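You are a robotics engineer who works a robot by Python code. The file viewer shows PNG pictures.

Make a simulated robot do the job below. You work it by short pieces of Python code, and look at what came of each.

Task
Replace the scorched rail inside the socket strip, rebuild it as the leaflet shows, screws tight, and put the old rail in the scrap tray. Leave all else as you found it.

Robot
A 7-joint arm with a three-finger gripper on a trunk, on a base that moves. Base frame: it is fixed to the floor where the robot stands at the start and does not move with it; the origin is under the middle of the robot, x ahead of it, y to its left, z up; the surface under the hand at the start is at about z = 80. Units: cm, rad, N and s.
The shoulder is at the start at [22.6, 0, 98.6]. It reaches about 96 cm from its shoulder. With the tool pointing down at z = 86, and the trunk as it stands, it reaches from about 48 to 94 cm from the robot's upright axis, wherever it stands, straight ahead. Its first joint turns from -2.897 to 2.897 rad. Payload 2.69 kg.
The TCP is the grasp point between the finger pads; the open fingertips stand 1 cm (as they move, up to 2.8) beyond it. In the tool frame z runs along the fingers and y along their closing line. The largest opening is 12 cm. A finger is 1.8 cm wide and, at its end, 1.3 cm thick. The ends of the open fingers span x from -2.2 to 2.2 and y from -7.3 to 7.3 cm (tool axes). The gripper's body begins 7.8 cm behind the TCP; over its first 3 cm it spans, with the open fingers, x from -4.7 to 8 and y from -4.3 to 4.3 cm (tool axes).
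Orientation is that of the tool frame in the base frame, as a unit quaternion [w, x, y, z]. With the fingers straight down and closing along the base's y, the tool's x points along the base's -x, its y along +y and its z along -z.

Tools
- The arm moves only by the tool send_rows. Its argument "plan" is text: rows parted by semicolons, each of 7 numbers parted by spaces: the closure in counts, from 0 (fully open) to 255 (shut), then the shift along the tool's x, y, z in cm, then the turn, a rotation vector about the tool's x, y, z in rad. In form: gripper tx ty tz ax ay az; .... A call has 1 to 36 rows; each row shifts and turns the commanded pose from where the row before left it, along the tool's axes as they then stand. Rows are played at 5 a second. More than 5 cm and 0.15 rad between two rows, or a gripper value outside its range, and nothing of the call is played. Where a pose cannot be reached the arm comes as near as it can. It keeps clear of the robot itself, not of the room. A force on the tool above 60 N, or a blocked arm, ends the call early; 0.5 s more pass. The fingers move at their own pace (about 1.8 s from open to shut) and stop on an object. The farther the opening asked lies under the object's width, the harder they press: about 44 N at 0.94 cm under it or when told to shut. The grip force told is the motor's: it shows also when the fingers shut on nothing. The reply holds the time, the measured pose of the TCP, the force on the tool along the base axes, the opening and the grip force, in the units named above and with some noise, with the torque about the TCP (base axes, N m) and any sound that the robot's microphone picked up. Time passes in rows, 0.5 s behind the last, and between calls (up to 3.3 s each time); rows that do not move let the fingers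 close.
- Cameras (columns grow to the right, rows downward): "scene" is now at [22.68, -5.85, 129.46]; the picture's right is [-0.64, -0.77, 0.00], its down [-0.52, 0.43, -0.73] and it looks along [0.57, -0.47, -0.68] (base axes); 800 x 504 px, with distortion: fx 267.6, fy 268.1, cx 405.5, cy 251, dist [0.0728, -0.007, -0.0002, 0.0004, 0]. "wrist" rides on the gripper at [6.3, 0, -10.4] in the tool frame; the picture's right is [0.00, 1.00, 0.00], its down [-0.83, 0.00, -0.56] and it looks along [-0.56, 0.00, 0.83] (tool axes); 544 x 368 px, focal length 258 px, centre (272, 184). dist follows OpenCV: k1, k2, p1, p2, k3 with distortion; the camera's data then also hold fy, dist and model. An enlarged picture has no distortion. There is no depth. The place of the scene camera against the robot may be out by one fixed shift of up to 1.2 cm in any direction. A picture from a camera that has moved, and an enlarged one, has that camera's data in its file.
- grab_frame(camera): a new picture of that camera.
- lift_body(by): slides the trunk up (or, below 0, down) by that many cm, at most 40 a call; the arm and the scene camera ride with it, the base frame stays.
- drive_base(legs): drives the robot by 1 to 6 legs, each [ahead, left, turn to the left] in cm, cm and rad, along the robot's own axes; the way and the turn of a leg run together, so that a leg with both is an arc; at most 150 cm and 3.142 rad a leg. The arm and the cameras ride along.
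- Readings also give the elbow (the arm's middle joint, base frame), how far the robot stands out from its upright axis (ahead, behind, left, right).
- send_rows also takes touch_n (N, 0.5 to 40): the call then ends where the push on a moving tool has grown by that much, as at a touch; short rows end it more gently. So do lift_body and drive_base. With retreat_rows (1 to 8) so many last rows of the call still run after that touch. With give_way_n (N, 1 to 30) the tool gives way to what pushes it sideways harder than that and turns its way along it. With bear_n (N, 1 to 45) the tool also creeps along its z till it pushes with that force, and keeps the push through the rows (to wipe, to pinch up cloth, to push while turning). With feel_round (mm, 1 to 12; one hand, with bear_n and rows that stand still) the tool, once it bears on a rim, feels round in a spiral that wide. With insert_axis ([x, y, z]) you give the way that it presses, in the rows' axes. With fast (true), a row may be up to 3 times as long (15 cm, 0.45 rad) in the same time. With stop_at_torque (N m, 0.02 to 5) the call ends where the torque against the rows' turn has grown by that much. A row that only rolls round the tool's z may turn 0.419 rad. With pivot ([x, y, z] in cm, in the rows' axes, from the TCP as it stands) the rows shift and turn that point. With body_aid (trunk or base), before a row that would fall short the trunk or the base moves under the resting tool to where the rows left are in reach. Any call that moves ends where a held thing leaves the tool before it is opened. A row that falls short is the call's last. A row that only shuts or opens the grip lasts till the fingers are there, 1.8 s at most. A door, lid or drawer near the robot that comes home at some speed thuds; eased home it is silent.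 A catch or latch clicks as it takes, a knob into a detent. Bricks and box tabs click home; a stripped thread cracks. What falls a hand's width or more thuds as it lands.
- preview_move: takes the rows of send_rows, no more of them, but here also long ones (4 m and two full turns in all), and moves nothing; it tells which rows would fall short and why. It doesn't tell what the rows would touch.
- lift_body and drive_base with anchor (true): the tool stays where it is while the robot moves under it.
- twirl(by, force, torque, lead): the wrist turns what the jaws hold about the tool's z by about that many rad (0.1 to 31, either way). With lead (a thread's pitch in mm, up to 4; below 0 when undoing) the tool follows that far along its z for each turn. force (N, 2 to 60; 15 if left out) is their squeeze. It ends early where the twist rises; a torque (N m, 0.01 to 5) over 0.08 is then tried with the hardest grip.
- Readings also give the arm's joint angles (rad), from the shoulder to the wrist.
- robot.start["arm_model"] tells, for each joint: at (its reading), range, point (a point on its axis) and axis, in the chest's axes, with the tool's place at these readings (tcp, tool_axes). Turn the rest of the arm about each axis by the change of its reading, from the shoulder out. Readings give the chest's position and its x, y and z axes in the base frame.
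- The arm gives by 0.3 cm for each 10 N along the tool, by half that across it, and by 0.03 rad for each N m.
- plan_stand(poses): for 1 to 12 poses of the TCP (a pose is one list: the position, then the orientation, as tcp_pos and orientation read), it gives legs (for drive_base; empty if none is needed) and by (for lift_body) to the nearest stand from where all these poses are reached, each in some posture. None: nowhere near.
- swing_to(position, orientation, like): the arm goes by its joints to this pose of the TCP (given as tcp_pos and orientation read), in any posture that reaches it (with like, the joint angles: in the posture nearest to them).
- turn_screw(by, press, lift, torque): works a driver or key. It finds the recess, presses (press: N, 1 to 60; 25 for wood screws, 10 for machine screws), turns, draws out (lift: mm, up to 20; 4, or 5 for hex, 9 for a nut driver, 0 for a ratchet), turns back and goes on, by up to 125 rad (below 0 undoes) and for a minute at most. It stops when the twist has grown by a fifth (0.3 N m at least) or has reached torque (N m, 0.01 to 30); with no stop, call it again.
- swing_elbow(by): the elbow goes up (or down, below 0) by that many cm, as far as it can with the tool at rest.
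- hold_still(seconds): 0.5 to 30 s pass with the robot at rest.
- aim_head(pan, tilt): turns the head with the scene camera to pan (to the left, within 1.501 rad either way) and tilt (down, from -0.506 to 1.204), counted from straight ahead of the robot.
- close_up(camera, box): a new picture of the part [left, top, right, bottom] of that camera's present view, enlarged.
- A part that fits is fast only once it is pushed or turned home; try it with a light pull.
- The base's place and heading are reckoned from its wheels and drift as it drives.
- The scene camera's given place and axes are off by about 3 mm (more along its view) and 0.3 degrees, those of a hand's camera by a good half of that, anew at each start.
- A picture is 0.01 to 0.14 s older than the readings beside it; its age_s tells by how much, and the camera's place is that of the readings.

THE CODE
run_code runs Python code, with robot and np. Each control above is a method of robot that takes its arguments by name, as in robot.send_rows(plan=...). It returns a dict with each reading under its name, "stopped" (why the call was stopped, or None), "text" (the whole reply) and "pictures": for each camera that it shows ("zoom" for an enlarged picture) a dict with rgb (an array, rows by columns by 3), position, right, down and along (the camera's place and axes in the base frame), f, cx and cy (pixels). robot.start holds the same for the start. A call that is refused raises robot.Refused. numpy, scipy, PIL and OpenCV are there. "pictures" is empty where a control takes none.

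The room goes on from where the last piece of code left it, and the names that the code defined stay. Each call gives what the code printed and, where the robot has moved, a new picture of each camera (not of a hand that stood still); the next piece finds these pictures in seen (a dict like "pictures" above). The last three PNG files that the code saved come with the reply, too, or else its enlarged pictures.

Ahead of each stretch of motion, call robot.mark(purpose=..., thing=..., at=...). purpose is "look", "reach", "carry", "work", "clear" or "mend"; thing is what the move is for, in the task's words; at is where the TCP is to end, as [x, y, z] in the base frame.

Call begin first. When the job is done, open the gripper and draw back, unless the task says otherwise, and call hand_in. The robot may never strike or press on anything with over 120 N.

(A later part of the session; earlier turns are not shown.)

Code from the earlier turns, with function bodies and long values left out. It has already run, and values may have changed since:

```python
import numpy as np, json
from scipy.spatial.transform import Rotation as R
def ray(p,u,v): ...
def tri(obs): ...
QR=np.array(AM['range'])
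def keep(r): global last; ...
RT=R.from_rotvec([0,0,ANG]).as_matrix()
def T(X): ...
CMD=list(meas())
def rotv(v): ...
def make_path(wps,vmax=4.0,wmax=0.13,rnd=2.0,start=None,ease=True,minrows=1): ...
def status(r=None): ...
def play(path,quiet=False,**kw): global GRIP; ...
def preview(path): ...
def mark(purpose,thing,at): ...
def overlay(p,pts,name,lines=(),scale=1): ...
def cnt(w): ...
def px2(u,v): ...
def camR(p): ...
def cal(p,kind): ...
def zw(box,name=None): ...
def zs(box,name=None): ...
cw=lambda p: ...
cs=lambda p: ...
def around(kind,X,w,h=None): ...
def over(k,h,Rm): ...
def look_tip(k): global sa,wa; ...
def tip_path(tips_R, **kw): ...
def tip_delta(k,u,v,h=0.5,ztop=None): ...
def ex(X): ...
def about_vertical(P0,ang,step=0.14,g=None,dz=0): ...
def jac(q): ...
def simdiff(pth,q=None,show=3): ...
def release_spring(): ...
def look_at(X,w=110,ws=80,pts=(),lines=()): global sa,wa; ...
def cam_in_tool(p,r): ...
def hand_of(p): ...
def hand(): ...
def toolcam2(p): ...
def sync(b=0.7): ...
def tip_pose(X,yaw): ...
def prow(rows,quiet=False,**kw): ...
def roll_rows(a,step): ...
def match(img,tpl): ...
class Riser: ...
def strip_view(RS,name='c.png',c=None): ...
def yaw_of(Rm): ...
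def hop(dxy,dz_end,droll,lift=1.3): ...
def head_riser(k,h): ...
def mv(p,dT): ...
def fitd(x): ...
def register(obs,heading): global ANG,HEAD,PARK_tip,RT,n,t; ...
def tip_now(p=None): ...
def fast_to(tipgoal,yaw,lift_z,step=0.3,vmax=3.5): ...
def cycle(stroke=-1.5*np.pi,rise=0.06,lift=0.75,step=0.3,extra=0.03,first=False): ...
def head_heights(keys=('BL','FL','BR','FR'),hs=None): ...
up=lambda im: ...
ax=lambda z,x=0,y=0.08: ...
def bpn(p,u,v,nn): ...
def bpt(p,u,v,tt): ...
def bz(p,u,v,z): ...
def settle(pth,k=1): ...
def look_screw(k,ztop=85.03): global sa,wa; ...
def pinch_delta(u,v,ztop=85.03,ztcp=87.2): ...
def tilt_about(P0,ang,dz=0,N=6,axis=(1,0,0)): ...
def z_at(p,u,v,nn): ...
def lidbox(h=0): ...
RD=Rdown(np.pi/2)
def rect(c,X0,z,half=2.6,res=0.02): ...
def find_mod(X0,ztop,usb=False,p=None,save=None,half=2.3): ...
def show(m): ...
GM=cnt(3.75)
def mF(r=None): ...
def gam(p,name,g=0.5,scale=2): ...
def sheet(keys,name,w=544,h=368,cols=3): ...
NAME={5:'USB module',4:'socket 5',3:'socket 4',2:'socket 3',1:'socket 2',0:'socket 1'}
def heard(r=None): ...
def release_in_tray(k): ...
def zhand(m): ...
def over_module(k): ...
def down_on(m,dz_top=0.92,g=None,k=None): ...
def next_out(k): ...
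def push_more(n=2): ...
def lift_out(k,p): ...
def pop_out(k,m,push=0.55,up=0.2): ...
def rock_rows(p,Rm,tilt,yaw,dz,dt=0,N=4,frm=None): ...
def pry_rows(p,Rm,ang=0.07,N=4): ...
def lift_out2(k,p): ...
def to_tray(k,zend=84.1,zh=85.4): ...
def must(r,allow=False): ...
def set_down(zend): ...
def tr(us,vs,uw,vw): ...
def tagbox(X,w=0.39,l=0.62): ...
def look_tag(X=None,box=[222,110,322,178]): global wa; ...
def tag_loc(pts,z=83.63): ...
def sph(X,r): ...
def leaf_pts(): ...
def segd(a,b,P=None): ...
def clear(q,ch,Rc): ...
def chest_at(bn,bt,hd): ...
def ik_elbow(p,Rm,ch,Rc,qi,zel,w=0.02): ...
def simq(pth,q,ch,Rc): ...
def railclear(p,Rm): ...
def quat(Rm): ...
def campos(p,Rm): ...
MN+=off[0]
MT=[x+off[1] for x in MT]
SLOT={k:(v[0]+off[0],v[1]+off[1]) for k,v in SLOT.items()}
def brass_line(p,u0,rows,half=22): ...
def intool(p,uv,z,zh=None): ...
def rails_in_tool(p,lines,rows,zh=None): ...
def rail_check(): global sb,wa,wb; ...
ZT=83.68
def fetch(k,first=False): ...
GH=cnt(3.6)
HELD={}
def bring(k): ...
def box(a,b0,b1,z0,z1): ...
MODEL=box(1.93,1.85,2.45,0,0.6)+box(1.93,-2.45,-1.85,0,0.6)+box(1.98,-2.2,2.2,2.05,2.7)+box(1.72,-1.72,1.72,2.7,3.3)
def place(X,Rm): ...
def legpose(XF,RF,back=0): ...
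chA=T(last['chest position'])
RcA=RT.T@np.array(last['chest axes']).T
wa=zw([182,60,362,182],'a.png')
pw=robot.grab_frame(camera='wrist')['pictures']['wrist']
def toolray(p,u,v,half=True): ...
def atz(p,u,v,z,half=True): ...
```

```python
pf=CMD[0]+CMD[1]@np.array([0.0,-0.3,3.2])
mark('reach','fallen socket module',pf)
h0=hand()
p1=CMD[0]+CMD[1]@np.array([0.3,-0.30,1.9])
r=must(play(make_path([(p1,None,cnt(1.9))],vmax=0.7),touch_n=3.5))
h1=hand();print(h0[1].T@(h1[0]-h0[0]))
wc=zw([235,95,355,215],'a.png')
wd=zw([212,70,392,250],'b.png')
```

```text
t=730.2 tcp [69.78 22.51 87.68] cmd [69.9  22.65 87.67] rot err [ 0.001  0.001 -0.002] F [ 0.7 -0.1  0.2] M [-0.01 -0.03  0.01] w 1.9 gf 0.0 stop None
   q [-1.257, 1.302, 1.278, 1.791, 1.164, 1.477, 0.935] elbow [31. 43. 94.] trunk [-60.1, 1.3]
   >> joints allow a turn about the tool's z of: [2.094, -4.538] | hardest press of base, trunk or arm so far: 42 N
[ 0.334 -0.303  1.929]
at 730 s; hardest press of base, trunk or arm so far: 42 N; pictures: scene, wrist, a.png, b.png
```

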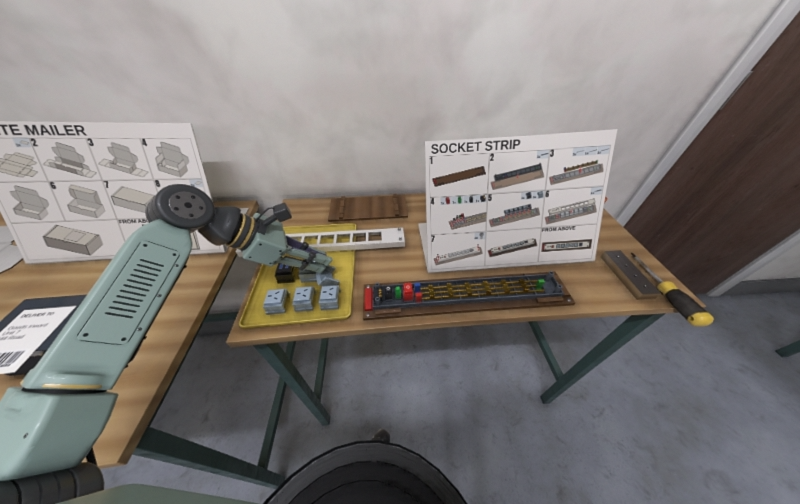

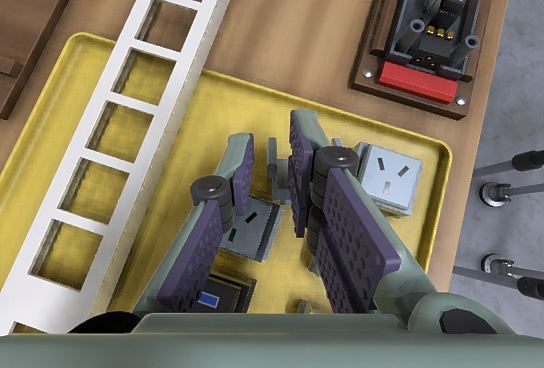

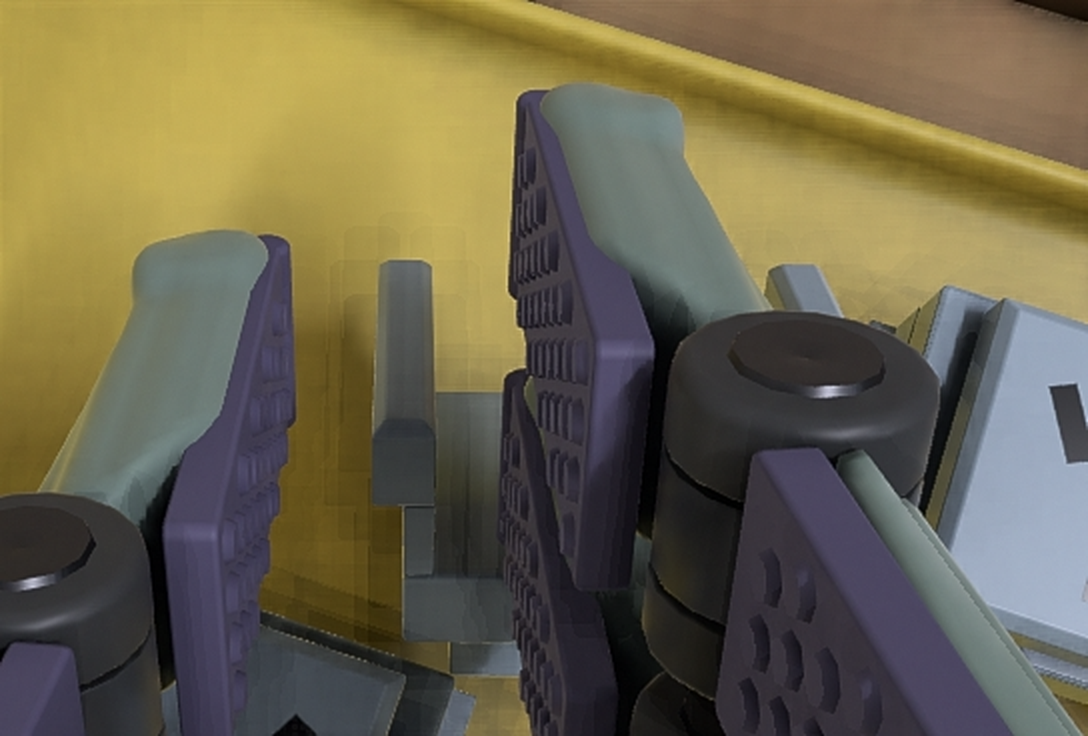

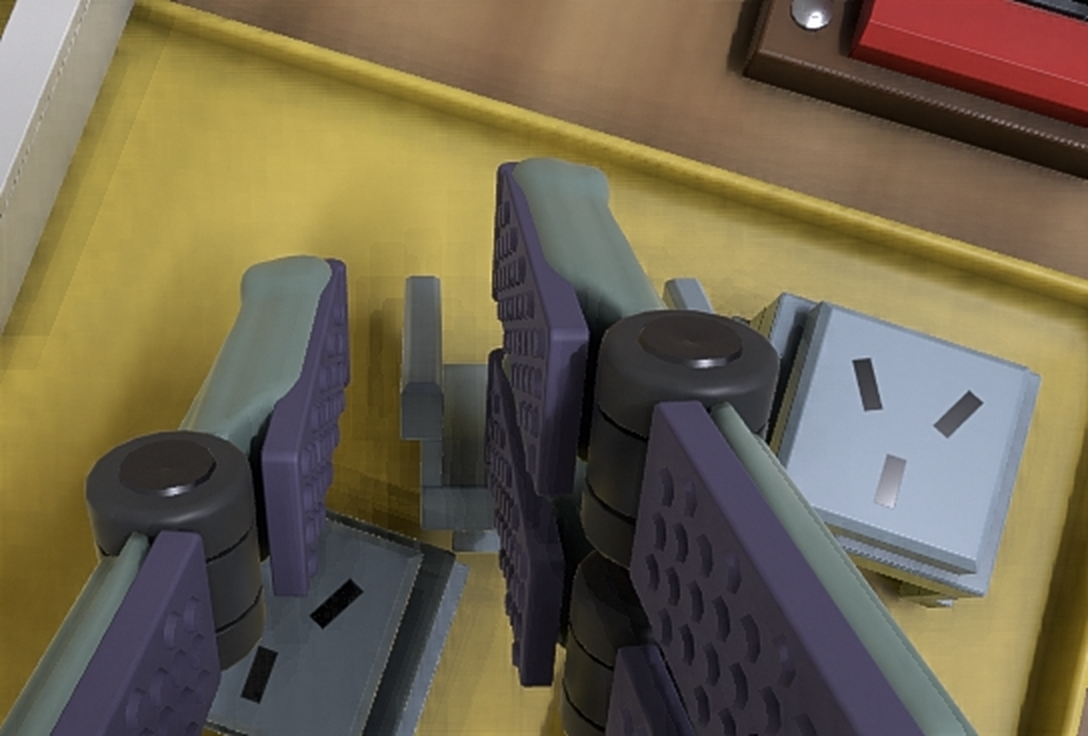

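```python
tp,Rm=hand_of(wc)
for nm,a,b in [('far back',(515.5,381),(405,261)),('near bottom',(511,513),(404,420)),('foot top',(511,590),(403,505)),('bridge near',(539,657),(435,577)),('bridge far',(540,506),(437,393)),('shoulder',(512,720),(403,641)),('far front',(872,386),(797,266))]:
    X,e=tri([(cw(wa),*px2(*a)),(cw(wc),*px2(*b))]);print(nm,(Rm.T@(T(X)-tp)).round(2),T(X).round(2),e)
for zf in (5.9,6.1,6.3):
    print(zf,'far back',atz(wc,405,261,zf).round(2),'far front',atz(wc,797,266,zf).round(2),'near bottom',atz(wc,404,420,zf-3.9).round(2),'foot top',atz(wc,403,505,zf-3.9).round(2),'bridge near',atz(wc,435,577,zf-3.9).round(2),'bridge far',atz(wc,437,393,zf).round(2))
```

```text
far back [-0.8   0.1   6.08] [70.61 19.16 82.56] [array([ 1.3, -0.4]), array([-1.4,  0.5])]
near bottom [-1.24  0.08  3.23] [69.94 21.32 84.36] [array([ 1.5, -0.4]), array([-1.6,  0.5])]
foot top [-1.99  0.08  2.85] [69.7  22.09 84.13] [array([ 1.3, -0.3]), array([-1.4,  0.4])]
bridge near [-2.71  0.4   2.63] [69.19 22.64 83.8 ] [array([ 1.6, -0.5]), array([-1.8,  0.5])]
bridge far [-2.27  0.44  5.68] [69.88 20.35 81.86] [array([ 2.6, -1. ]), array([-2.9,  1.1])]
shoulder [-3.72  0.08  2.9 ] [69.32 23.27 82.92] [array([ 1.4, -0.4]), array([-1.6,  0.4])]
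far front [-0.76  4.44  5.85] [66.44 17.97 82.76] [array([ 1.2, -0.9]), array([-1.4,  0.9])]
5.9 far back [-0.71  0.13  5.9 ] far front [-0.76  4.48  5.9 ] near bottom [-0.54  0.11  2.  ] foot top [-1.44  0.11  2.  ] bridge near [-2.26  0.42  2.  ] bridge far [-2.36  0.51  5.9 ]
6.1 far back [-0.8   0.13  6.1 ] far front [-0.85  4.53  6.1 ] near bottom [-0.66  0.11  2.2 ] foot top [-1.57  0.11  2.2 ] bridge near [-2.4   0.42  2.2 ] bridge far [-2.47  0.51  6.1 ]
6.3 far back [-0.89  0.13  6.3 ] far front [-0.93  4.59  6.3 ] near bottom [-0.77  0.11  2.4 ] foot top [-1.7   0.11  2.4 ] bridge near [-2.54  0.43  2.4 ] bridge far [-2.58  0.52  6.3 ]
at 730 s; hardest press of base, trunk or arm so far: 42 N; pictures: none, as the robot has not moved
```

```python
p2=CMD[0]+CMD[1]@np.array([-0.02,0.04,1.3]);p3=p2+CMD[1]@np.array([-0.09,0,0])
r=must(play(make_path([(p2,None,cnt(1.5))],vmax=0.55)+[(p3,CMD[1].copy(),cnt(1.2))],touch_n=3.5))
r=must(play([(p3,CMD[1].copy(),cnt(0.7)),(p3,CMD[1].copy(),255),(p3,CMD[1].copy(),255)]))
wc2=zw([235,95,355,215],'a.png')
sa=zs([270,235,360,300],'b.png')
```

```text
t=731.9 tcp [70.11 21.69 86.63] cmd [70.11 21.88 86.64] rot err [ 0.001  0.001 -0.002] F [-0.7 -0.1  0.2] M [-0.02  0.01 -0.02] w 1.15 gf 0.5 stop None
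   q [-1.253, 1.288, 1.297, 1.805, 1.185, 1.457, 0.93] elbow [31. 43. 93.] trunk [-60.1, 1.3]
   >> joints allow a turn about the tool's z of: [2.094, -4.712] | hardest press of base, trunk or arm so far: 42 N
t=733.0 tcp [70.05 21.72 86.72] cmd [70.11 21.88 86.64] rot err [-0.001  0.003 -0.   ] F [ 0.2 -1.2  1.8] M [-0.09  0.05  0.03] w 0.6 gf 42.7 stop None
   q [-1.253, 1.288, 1.295, 1.801, 1.183, 1.457, 0.93] elbow [31. 43. 93.] trunk [-60.1, 1.3]
   >> mean force: [-0.44, -0.37, 0.33] | joints allow a turn about the tool's z of: [2.094, -4.712] | hardest press of base, trunk or arm so far: 42 N
at 733 s; hardest press of base, trunk or arm so far: 42 N; pictures: scene, wrist, a.png, b.png
```

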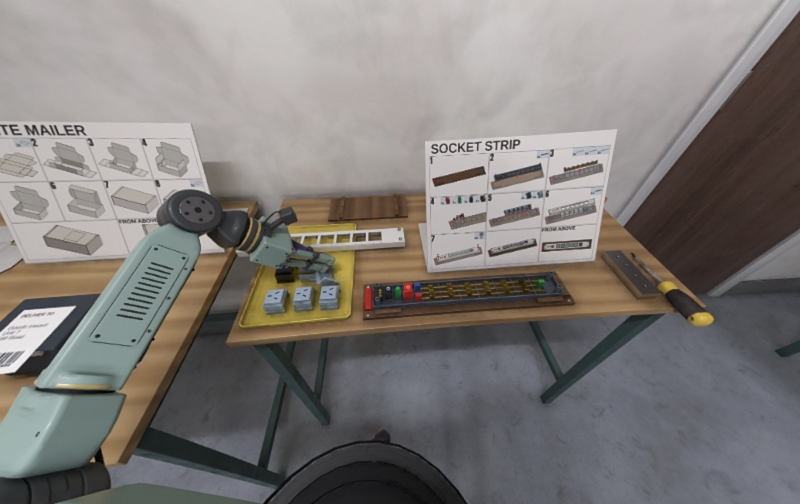

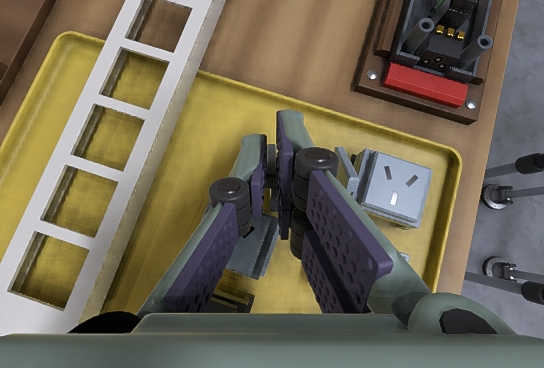

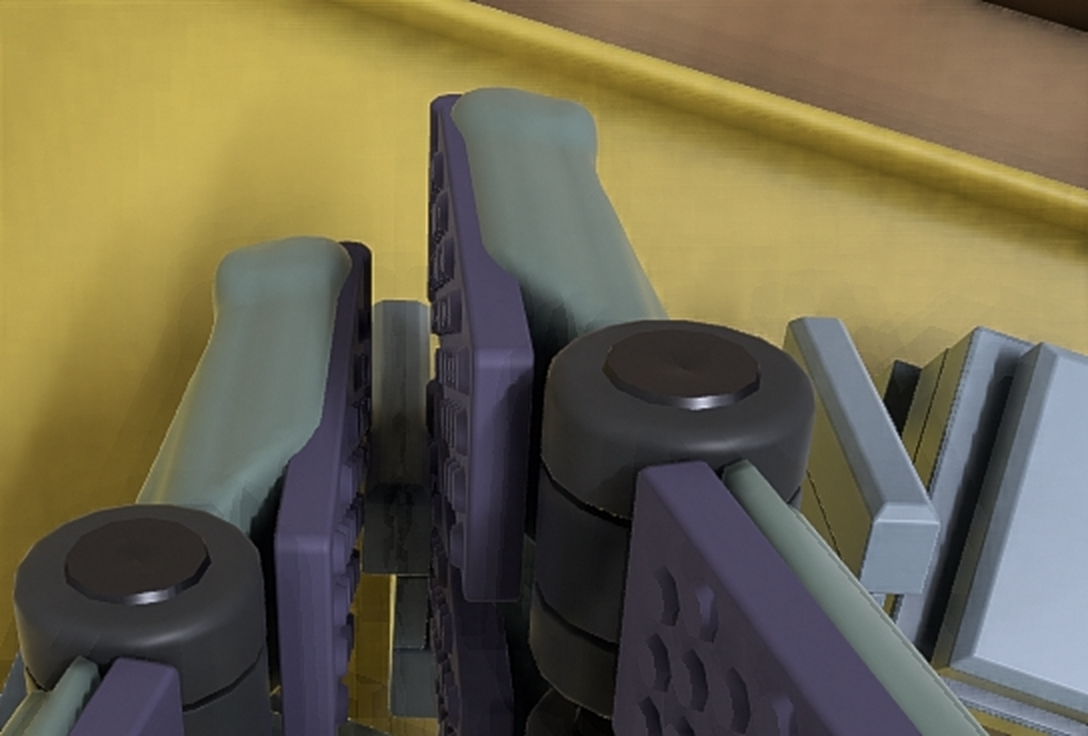

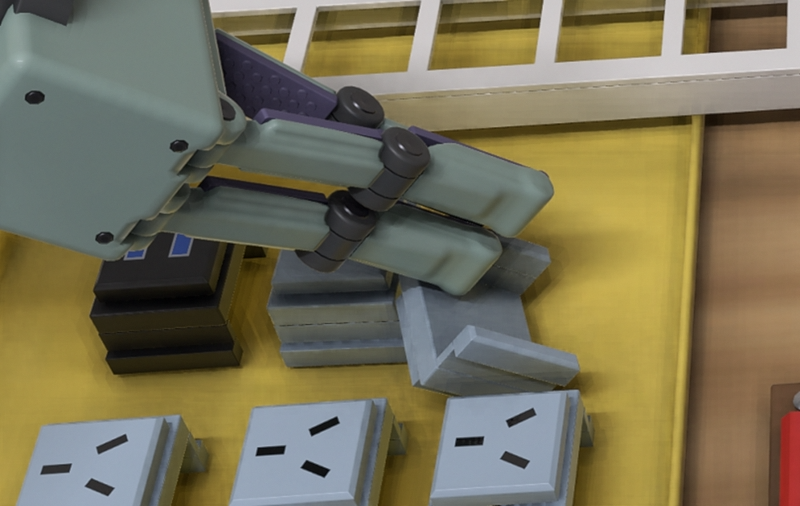

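```python
print([k for k in last.keys()])
a=CMD[0].copy();Ra=CMD[1].copy()
def slerp(Ra,Rb,f):return rotv(R.from_matrix(Rb@Ra.T).as_rotvec()*f)@Ra
endp=np.array([74.6,16.9,85.9])
wps=[(a+[0.2,-0.25,1.3],Ra,None),(a+[1.6,-1.6,1.7],slerp(Ra,RD,0.25),None),(np.array([74.2,17.3,87.4]),slerp(Ra,RD,0.9),None),(endp,RD,None)]
pth=make_path(wps,vmax=1.0,wmax=0.075,rnd=0.6);print(len(pth))
q=np.array(last['joints']) if 'joints' in last else None
print(chA,RcA)
qs=simq(pth,q,chA,RcA);print(qs[[0,len(qs)//2,-1]].round(2))
for qq in qs[[0,len(qs)//2,-1]]: print(clear(qq,chA,RcA)[0],clear(qq,chA,RcA)[1][3].round(1))
box=np.array([[x,y,z] for x in(-0.6,-3.9) for y in(-0.25,4.7) for z in(0.8,4.75)])
for p,Rm,g in pth[::2]:
    W=box@Rm.T+p;print(p.round(1),'min',W.min(0).round(1),'max',W.max(0).round(1))
preview(pth);
```

```text
['stopped', 'text', 'time_s', 'tcp_pos', 'orientation', 'wrist_force', 'mean force', 'torque', 'gripper_width', 'grip_force', 'joint angles', 'elbow', "joints allow a turn about the tool's z of", 'trunk travel left (down, up)', 'robot x, y, heading', 'stands out', 'chest position', 'chest axes', 'head pan, tilt', 'hardest press of base, trunk or arm so far', 'pictures']
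14
[ 14.261   6.285 102.28 ] [[ 0.978 -0.208 -0.   ]
 [ 0.208  0.978 -0.   ]
 [ 0.     0.     1.   ]]
Traceback (most recent call last):
  File "code202", line 10, in <module>
    qs=simq(pth,q,chA,RcA);print(qs[[0,len(qs)//2,-1]].round(2))
  File "code170", line 3, in simq
    out=[];q=q.copy()
             ^^^^^^
AttributeError: 'NoneType' object has no attribute 'copy'
at 733 s; hardest press of base, trunk or arm so far: 42 N; pictures: none, as the robot has not moved
```

```python
def chest():
    return T(last['chest position']),RT.T@np.array(last['chest axes']).T
print(chest())
def qnow():return np.array(last['joint angles'])
def check(pth,every=None):
    ch,Rc=chest();qs=simq(pth,qnow(),ch,Rc);n_=len(qs)
    idx=sorted(set(np.linspace(0,n_-1,every or 4).astype(int)))
    for i in idx:
        c,P=clear(qs[i],ch,Rc);print(i,qs[i].round(2),c,'elbow',P[3].round(0))
    print('  limit margin',np.minimum(qs-QR[:,0],QR[:,1]-qs).min(0).round(2))
    return qs
qs=check(pth)
box=np.array([[x,y,z] for x in(-0.6,-3.9) for y in(-0.25,4.7) for z in(0.8,4.75)])
for p,Rm,g in pth[::2]:
    W=box@Rm.T+p;print(p.round(1),'min',W.min(0).round(1),'max',W.max(0).round(1))
preview(pth);
```

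```text
(array([ 14.261,   6.285, 102.28 ]), array([[ 0.978, -0.208, -0.   ],
       [ 0.208,  0.978, -0.   ],
       [ 0.   ,  0.   ,  1.   ]]))
0 [-1.25  1.29  1.29  1.8   1.18  1.46  0.92] [45.1 38.4 25.8 25.9] elbow [31. 43. 93.]
4 [-1.13  1.44  1.3   1.78  1.24  1.51  0.89] [44.9 33.  22.7 21.5] elbow [36. 42. 99.]
8 [-0.98  1.58  1.37  1.76  1.34  1.58  0.87] [44.3 25.4 18.9 15.3] elbow [ 41.  41. 103.]
13 [-0.83  1.67  1.48  1.74  1.45  1.65  0.86] [43.1 17.7 15.2  9.6] elbow [ 45.  38. 106.]
  limit margin [1.61 0.49 1.09 0.76 1.41 0.36 2.08]
[70.2 21.8 87.1] min [65.  17.7 80.9] max [71.3 24.1 86.1]
[70.9 21.1 88.1] min [65.7 17.4 81.9] max [71.9 23.6 87.1]
[71.9 20.1 88.3] min [66.7 17.2 82.1] max [72.6 23.1 87.3]
[72.6 19.2 88. ] min [67.5 17.3 82. ] max [73.2 22.6 87.1]
[73.3 18.4 87.7] min [68.3 17.3 82.1] max [73.7 22.  86.8]
[74.  17.6 87.5] min [69.1 17.4 82.2] max [74.3 21.3 86.6]
[74.5 17.  86.2] min [69.8 17.5 81.4] max [74.8 20.9 85.4]
every row is in reach
at 733 s; hardest press of base, trunk or arm so far: 42 N; pictures: scene, wrist
```

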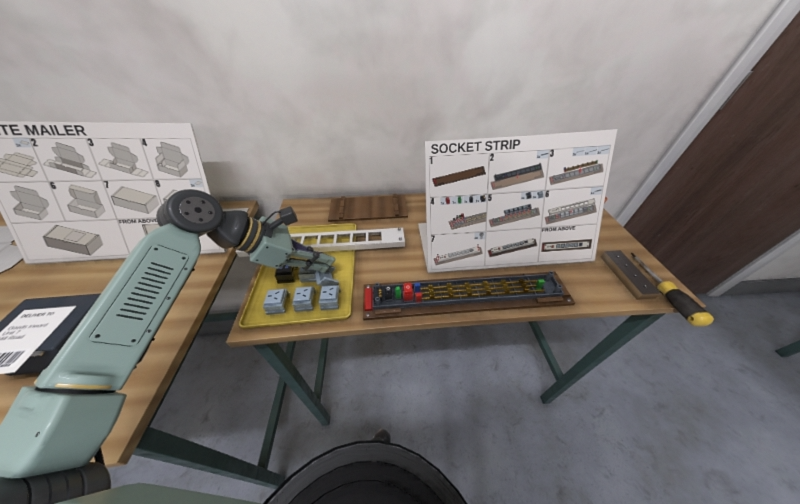

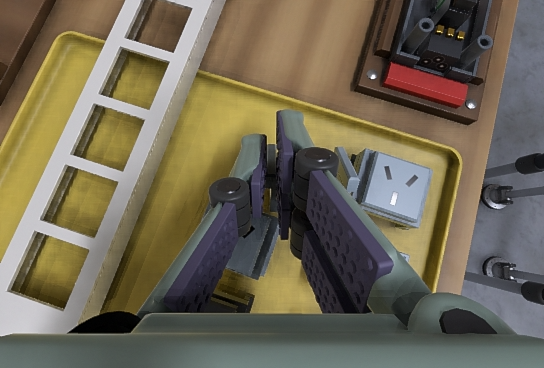

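```python
mark('mend','fallen socket module',[74.6,16.9,85.1])
r=must(play(pth))
sa=zs([280,225,370,290],'b.png');wc3=zw([235,95,375,215],'a.png')
print(hand())
```

```text
t=736.2 tcp [74.66 16.72 85.88] cmd [74.6 16.9 85.9] rot err [-0.001 -0.004 -0.006] F [ 0.1 -0.3 -0.4] M [ 0.02 -0.01 -0.03] w 0.6 gf 42.5 stop None
   q [-0.834, 1.674, 1.477, 1.745, 1.456, 1.641, 0.866] elbow [ 45.  37. 106.] trunk [-60.1, 1.3]
   >> joints allow a turn about the tool's z of: [2.094, -4.014] | hardest press of base, trunk or arm so far: 42 N
(array([74.521, 16.778, 85.819]), array([[-0.006, -1.   ,  0.006],
       [-1.   ,  0.006, -0.   ],
       [ 0.   , -0.006, -1.   ]]))
at 736 s; hardest press of base, trunk or arm so far: 42 N; pictures: scene, wrist, b.png, a.png
```

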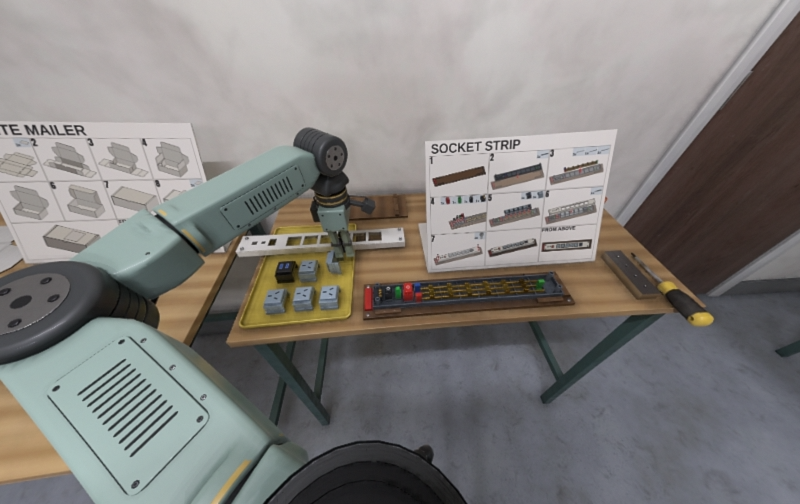

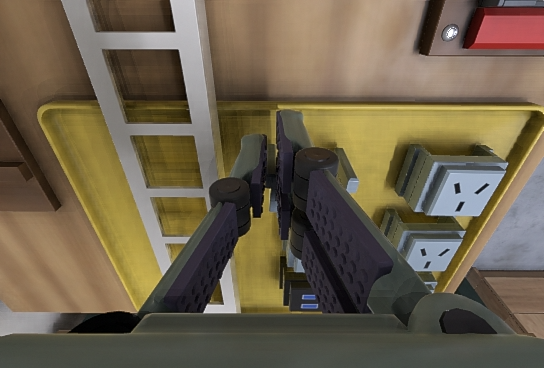

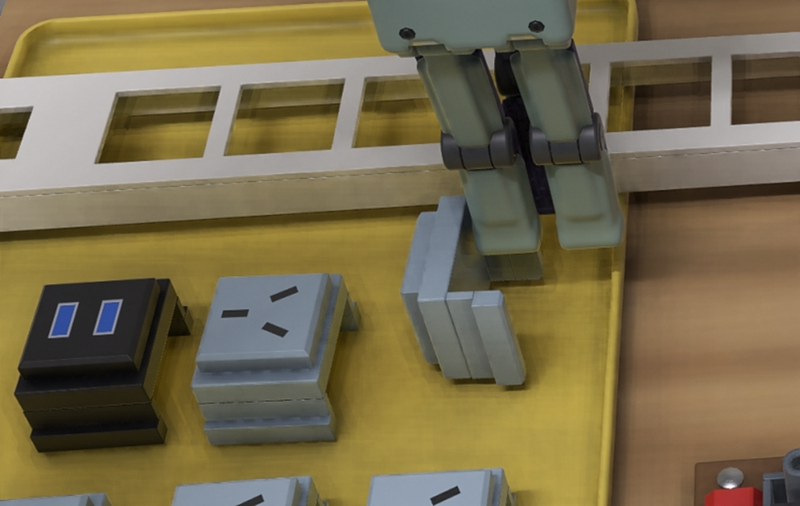

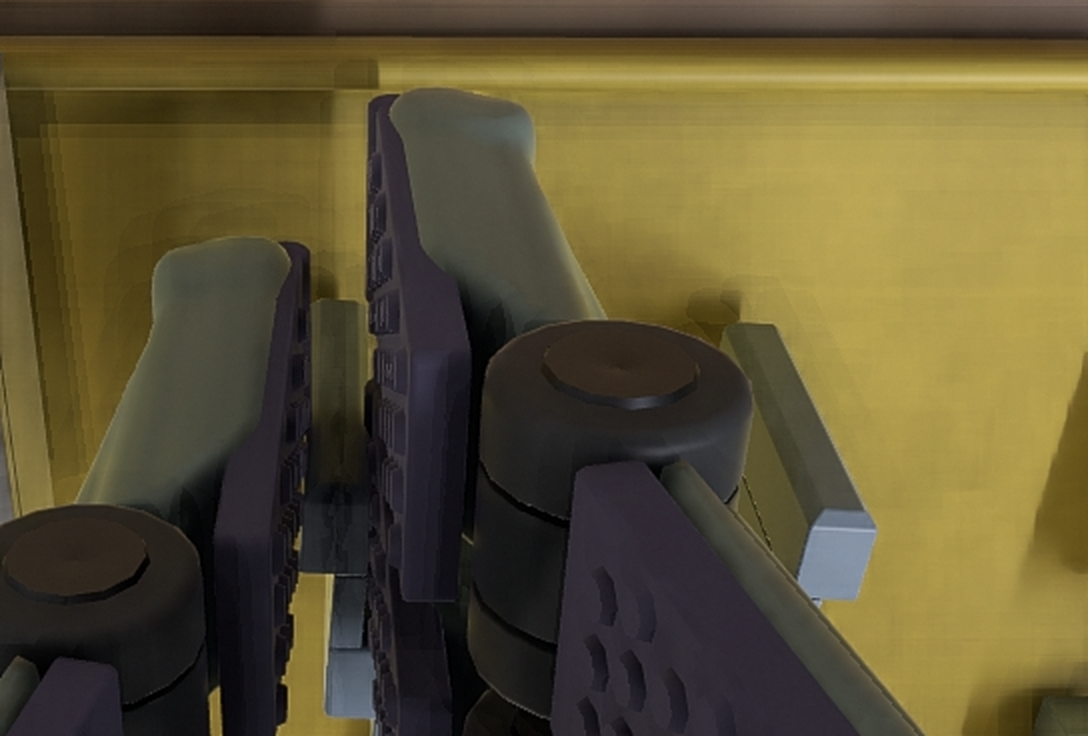

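```python
r=play(make_path([(CMD[0]+[0,0,-1.05],None,None)],vmax=0.25,ease=False),touch_n=3.2)
print(hand()[0],T(r['wrist_force']))
sa=zs([280,225,370,290],'b.png');wc3=zw([235,95,375,215],'a.png')
```

```text
t=737.7 tcp [74.68 16.79 85.44] cmd [74.68 16.79 85.44] rot err [0. 0. 0.] F [ 0.3 -1.5 -0.5] M [ 0.01 -0.01  0.02] w 0.6 gf 43.4 stop stopped in row 5: the force on the tool changed by as much as was asked; the commanded pose now lies on the row's line, as far along as the tool got
   q [-0.834, 1.669, 1.484, 1.747, 1.463, 1.634, 0.866] elbow [ 45.  38. 106.] trunk [-60.1, 1.3]
   >> joints allow a turn about the tool's z of: [2.094, -4.014] | hardest press of base, trunk or arm so far: 42 N | stopped in row 5: the force on the tool changed by as much as was asked; the commanded pose now lies on the row's line, as far along as the tool got
[74.423 16.709 85.228] [ 0.294 -1.501 -0.5  ]
at 738 s; hardest press of base, trunk or arm so far: 42 N; pictures: scene, wrist, b.png, a.png
```

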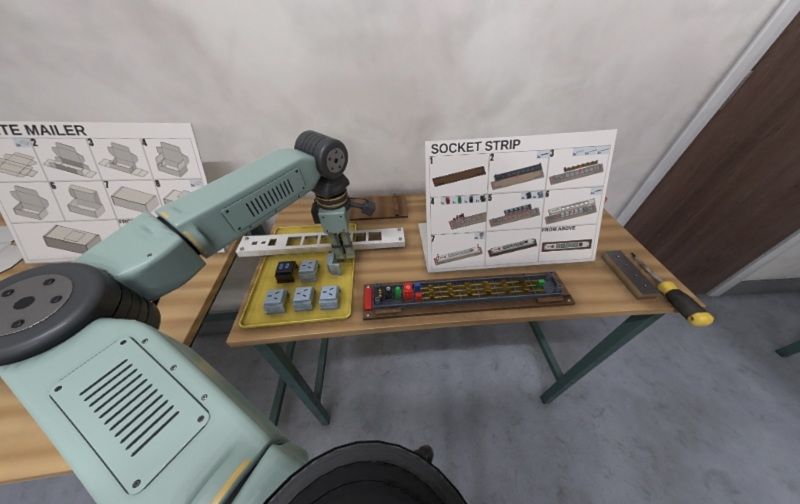

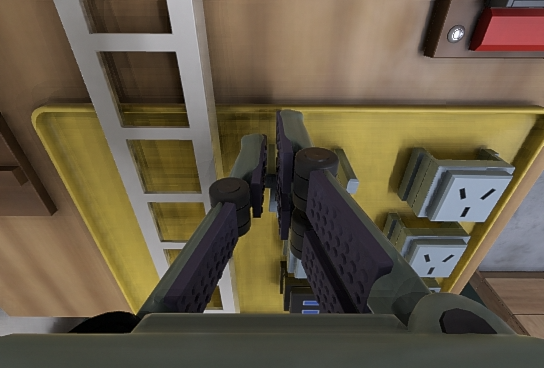

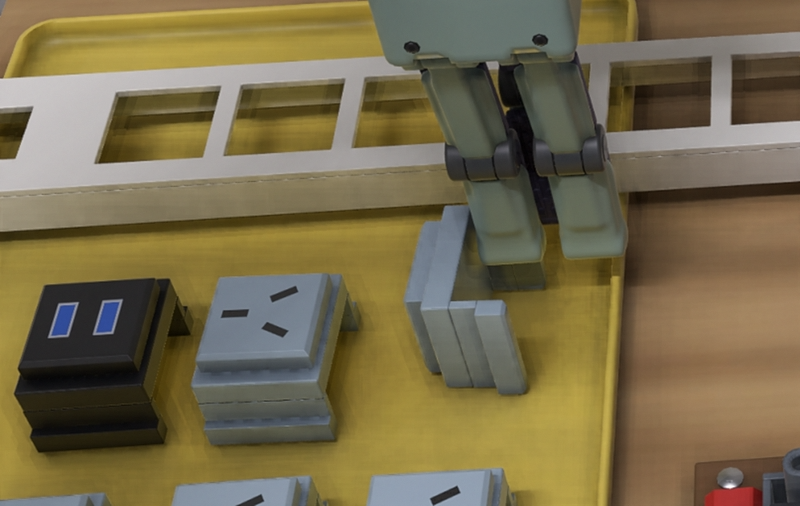

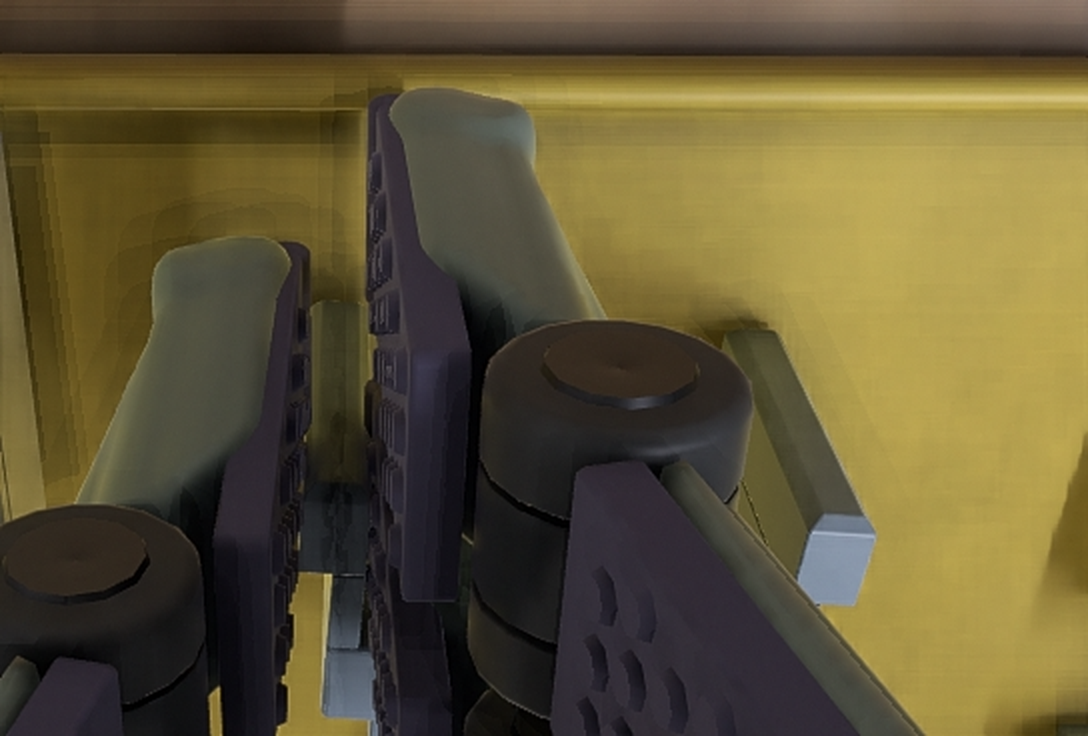

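```python
print('GH',GH,'GM',GM,NAME,ZT,MN,MT)
SLOT[1]=np.array([62.85,19.5]);SLOT[2]=np.array([63.05,25.0]);SLOT[3]=np.array([71.0,25.2]);SLOT[4]=np.array([63.0,30.85]);SLOT[5]=np.array([71.2,30.65])
a=CMD[0].copy();Ra=CMD[1].copy()
mark('clear','fallen socket module',a+[0,-0.15,3])
must(play([(a,Ra,cnt(1.0)),(a+[0,-0.08,0],Ra,cnt(1.7))],quiet=True))
tg=np.array([SLOT[5][0],SLOT[5][1]+0.4,87.3])
wps=[(a+[0,-0.2,2.9],RD,cnt(1.9)),(np.array([73.2,22.5,89.0]),RD,cnt(4.0)),(np.r_[tg[0],tg[1]-1.5,88.6],RD,cnt(5.7)),(tg,RD,cnt(5.7))]
pth=make_path(wps,vmax=2.6,rnd=0.9);check(pth)
mark('reach',NAME[5],np.r_[tg[:2],ZT+0.9])
must(play(pth))
m=find_mod(SLOT[5],ZT,True);show(m)
sa=zs([270,235,360,300],'b.png')
```

```text
GH 179 GM 175 {5: 'USB module', 4: 'socket 5', 3: 'socket 4', 2: 'socket 3', 1: 'socket 2', 0: 'socket 1'} 83.68 61.69353194878104 [np.float64(-2.854325448747038), np.float64(-7.074325448747038), np.float64(-11.324325448747038), np.float64(-15.574325448747038), np.float64(-19.804325448747036), np.float64(-24.024325448747035)]
0 [-0.83  1.68  1.47  1.74  1.44  1.65  0.86] [43.1 17.6 15.   9.5] elbow [ 45.  37. 107.]
2 [-0.88  1.71  1.43  1.73  1.41  1.68  0.92] [43.9 20.8 17.9 12.7] elbow [ 43.  38. 108.]
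5 [-1.02  1.69  1.42  1.72  1.42  1.7   1.06] [44.9 27.9 25.2 19.9] elbow [ 39.  41. 107.]
8 [-1.09  1.67  1.44  1.69  1.46  1.69  1.17] [45.1 32.1 29.7 24.2] elbow [ 37.  42. 106.]
  limit margin [1.77 0.46 1.1  0.83 1.41 0.31 1.84]
t=740.9 tcp [71.12 31.06 87.44] cmd [71.2  31.05 87.3 ] rot err [0.001 0.004 0.004] F [0.  1.2 1.4] M [ 0.   -0.01  0.02] w 5.68 gf 0.3 stop None
   q [-1.089, 1.677, 1.449, 1.691, 1.449, 1.684, 1.161] elbow [ 37.  42. 107.] trunk [-60.1, 1.3]
   >> joints allow a turn about the tool's z of: [1.745, -4.189] | hardest press of base, trunk or arm so far: 42 N
  module [71.16 30.71 83.68] ang -0.007 scale 0.994 in tool [ 0.41 -0.25  3.63] dyaw -0.012 hand [70.92 31.11 87.31]
at 741 s; hardest press of base, trunk or arm so far: 42 N; pictures: scene, wrist, b.png
```

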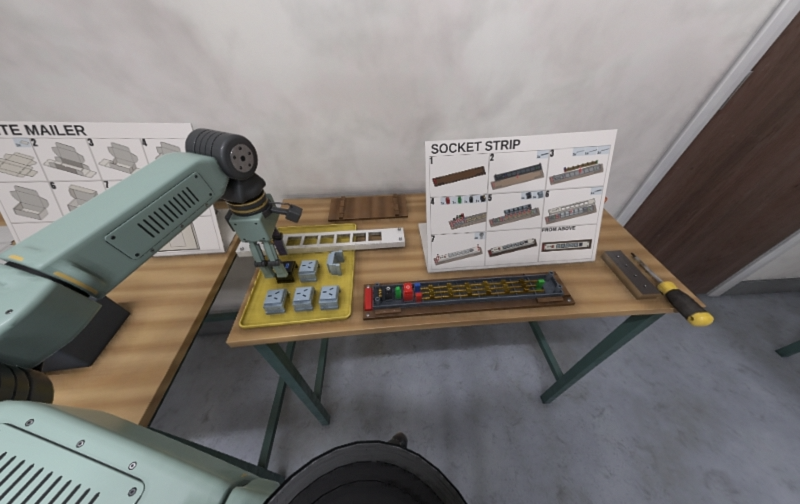

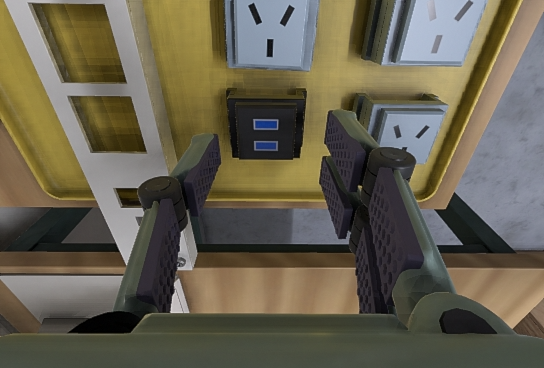

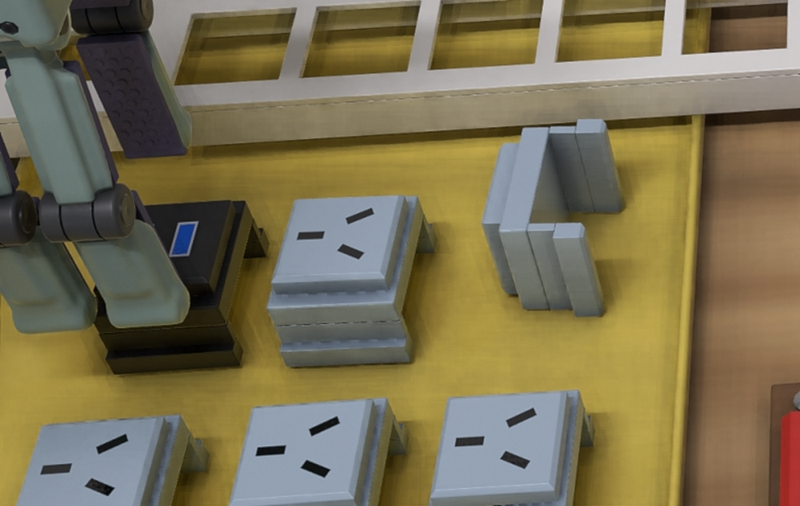

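```python
OX=0.4;DZ=0.82
def take(k,m,ox=OX):
    d=m['R']@(m['loc']-np.array([ox,0.06,0]));d[2]=ZT+DZ-zhand(m)
    must(play(make_path([(CMD[0]+d,rotv([0,0,m['dyaw']])@CMD[1],cnt(5.3))],vmax=1.2),quiet=True,touch_n=8))
    m=find_mod(m['X'][:2],ZT,k==5);show(m)
    d=m['R']@(m['loc']-np.array([m['loc'][0],0.06,0]));d[2]=ZT+DZ-zhand(m);print('  last step',d.round(2));assert np.abs(d).max()<0.4,d
    p=CMD[0]+d;Rm=CMD[1].copy()
    must(play([(p,Rm,cnt(4.8)),(p,Rm,GH),(p,Rm,GH)],quiet=True))
    m=find_mod(m['X'][:2],ZT,k==5);show(m);print('  w',last['gripper_width'],last['grip_force'],'top below tcp %.2f'%(zhand(m)-ZT));assert last['gripper_width']>4.2
    HELD['h']=zhand(m)-ZT;HELD['m']=m
    return m
m=take(5,m)
wz=zw([182,90,362,230],'a.png')
```

```text
module [71.08 30.7  83.68] ang 0.012 scale 0.999 in tool [0.41 0.02 0.7 ] dyaw 0.019 hand [71.11 31.1  84.38]
  last step [0.04 0.   0.11]
  module [71.2  30.62 83.68] ang 0.011 scale 1.000 in tool [0.39 0.07 0.79] dyaw 0.020 hand [71.28 31.01 84.47]
  w 4.38 32.4 top below tcp 0.79
at 744 s; hardest press of base, trunk or arm so far: 42 N; pictures: scene, wrist, a.png
```

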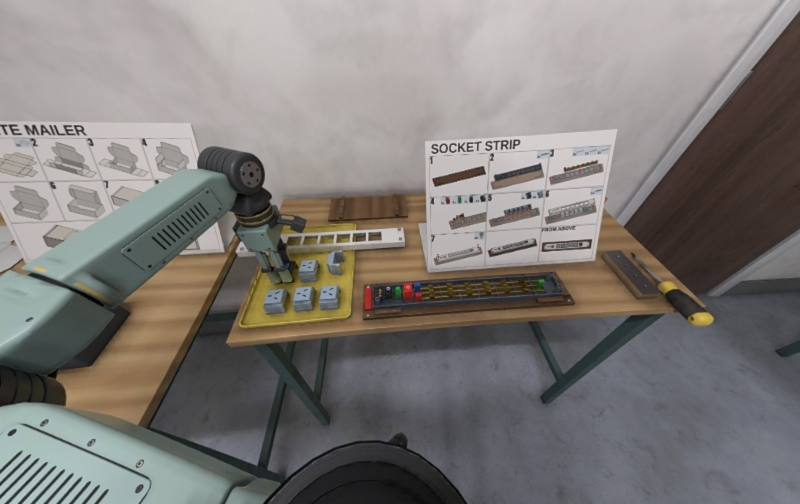

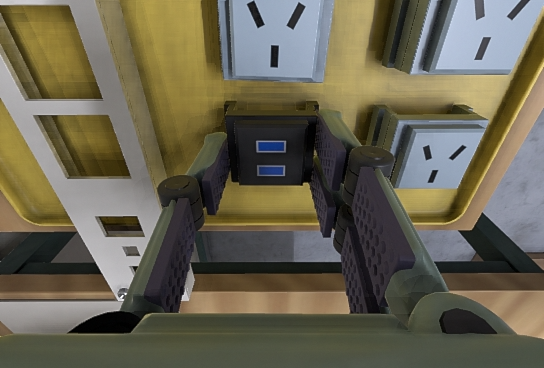

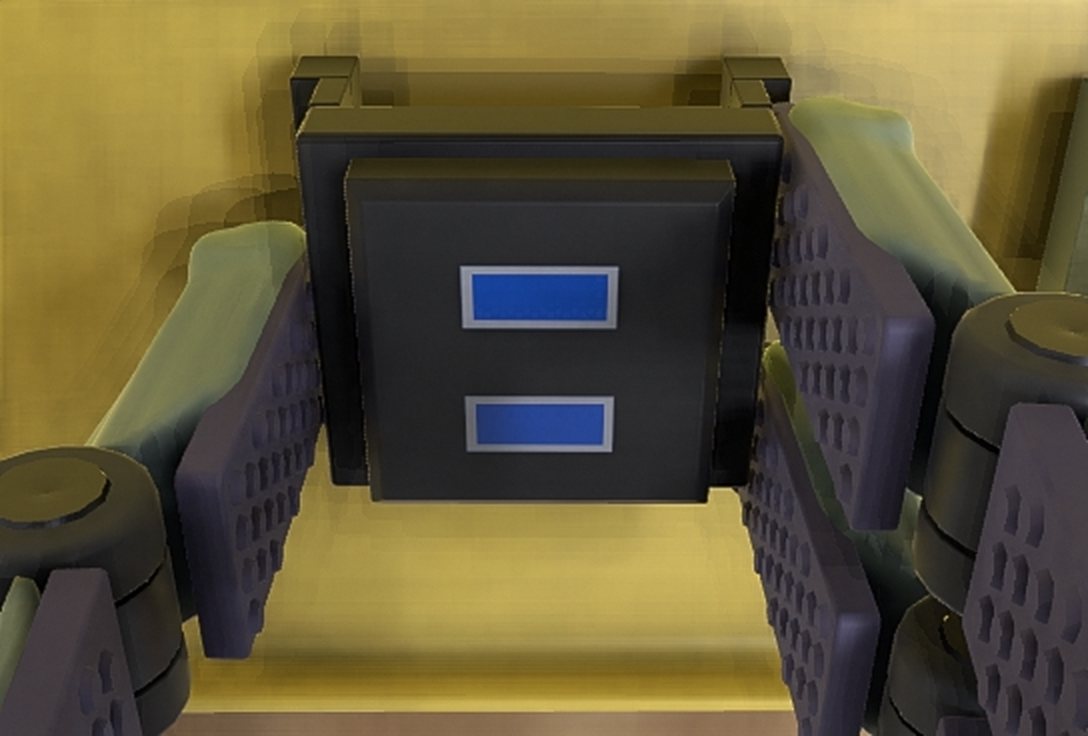

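```python
def bring2(k,bias=(0,0),zh=87.5,ox=OX):
    hv=np.array([MN+0.06+bias[0],MT[k]+ox+bias[1],zh]);mark('carry',NAME[k],[MN+0.06,MT[k]+ox,85.37])
    a=CMD[0].copy();zc=89.9
    wps=[(np.r_[a[:2],88.9],RD,None),(np.array([a[0]-0.15*(a[0]-63),a[1]-3,zc]),RD,None),(np.array([63.0,min(6,hv[1]+9),zc]),RD,None),(np.r_[hv[0],hv[1]+1.2,zc-0.2],RD,None),(np.r_[hv[0],hv[1]+0.1,88.7],RD,None),(hv,RD,None)]
    pth=make_path(wps,vmax=2.6,wmax=0.1,rnd=1.0)
    pth=pth[:-2]+make_path([(hv,RD,None)],vmax=0.9,start=pth[-3][:2],ease=False)
    return pth
pth=bring2(5,(0,-0.2));check(pth)
must(play(pth));assert last['gripper_width']>4.2
print(hand())
wz=zw([162,20,382,200],'a.png')
sa=zs([490,250,580,315],'b.png')
```

```text
0 [-1.08  1.66  1.47  1.69  1.47  1.66  1.18] [45.1 31.7 29.5 23.9] elbow [ 37.  42. 106.]
8 [-0.93  1.75  1.39  1.97  1.34  1.67  0.71] [44.5 19.9 14.8 12.2] elbow [ 42.  39. 109.]
16 [-0.47  1.82  1.43  2.01  1.28  1.59  0.22] [36.3 15.8  7.7 11.2] elbow [ 53.  28. 112.]
25 [-0.    1.83  1.55  1.8   1.32  1.53 -0.01] [22.5 16.9  8.8 12.2] elbow [ 59.  12. 111.]
  limit margin [1.78 0.31 1.02 0.53 1.39 0.3  1.83]
t=749.2 tcp [ 61.93 -23.87  87.47] cmd [ 61.75 -23.82  87.5 ] rot err [0.001 0.004 0.001] F [ 0.5  0.  -0.1] M [-0.01  0.02 -0.01] w 4.38 gf 32.9 stop None
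   q [0.002, 1.824, 1.553, 1.791, 1.316, 1.534, -0.01] elbow [ 59.  12. 112.] trunk [-60.1, 1.3]
   >> joints allow a turn about the tool's z of: [2.967, -3.142] | hardest press of base, trunk or arm so far: 42 N
(array([ 61.712, -23.861,  87.388]), array([[ 0.001, -1.   , -0.002],
       [-1.   , -0.001,  0.003],
       [-0.003,  0.002, -1.   ]]))
at 749 s; hardest press of base, trunk or arm so far: 42 N; pictures: scene, wrist, a.png, b.png
```

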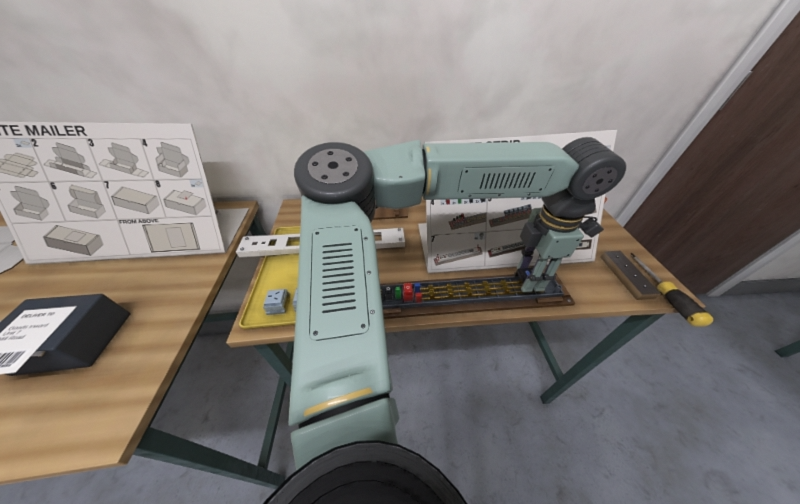

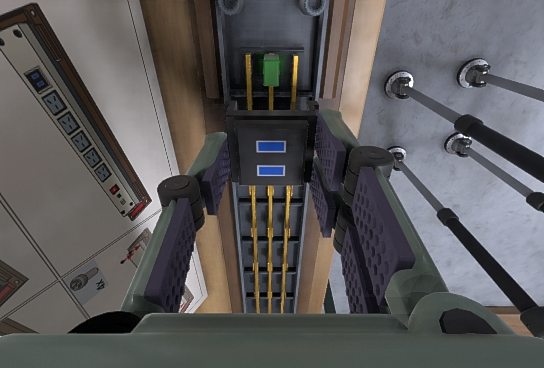

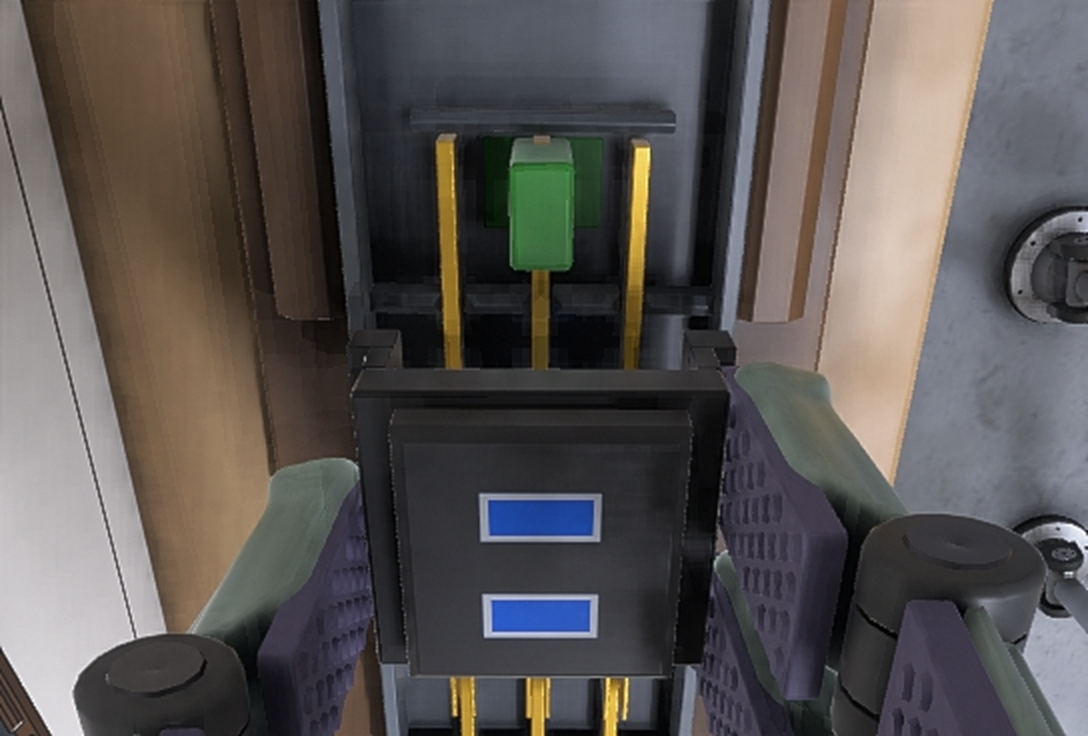

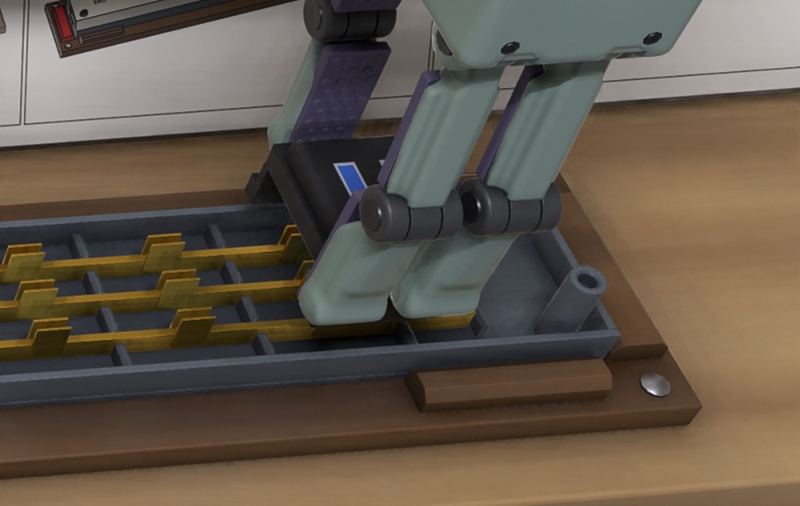

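```python
wz=zw([212,60,332,130]);gam(wz,'a.png',0.55)
tp,Rm=hand_of(wz);print(tp)
def seatlines(k,z=81.95):
    L=[]
    for s in(-1,1):
        L.append([[MN-2.55,MT[k]+s*2.115,z],[MN+2.55,MT[k]+s*2.115,z]])
    for s in(-1,1):
        L.append([[MN+s*2.55,MT[k]-5,82.55],[MN+s*2.55,MT[k]+3,82.55]])
    L.append([[MN,MT[k]-4,82.1],[MN,MT[k]+3,82.1]])
    return [np.array(l) for l in L]
p=dict(cw(wz));p['rgb']=(255*(wz['rgb']/255.)**0.55).astype(np.uint8)
overlay(p,[],'b.png',seatlines(5),2)
```

```text
[ 61.712 -23.861  87.388]
at 749 s; hardest press of base, trunk or arm so far: 42 N; pictures: a.png, b.png
```

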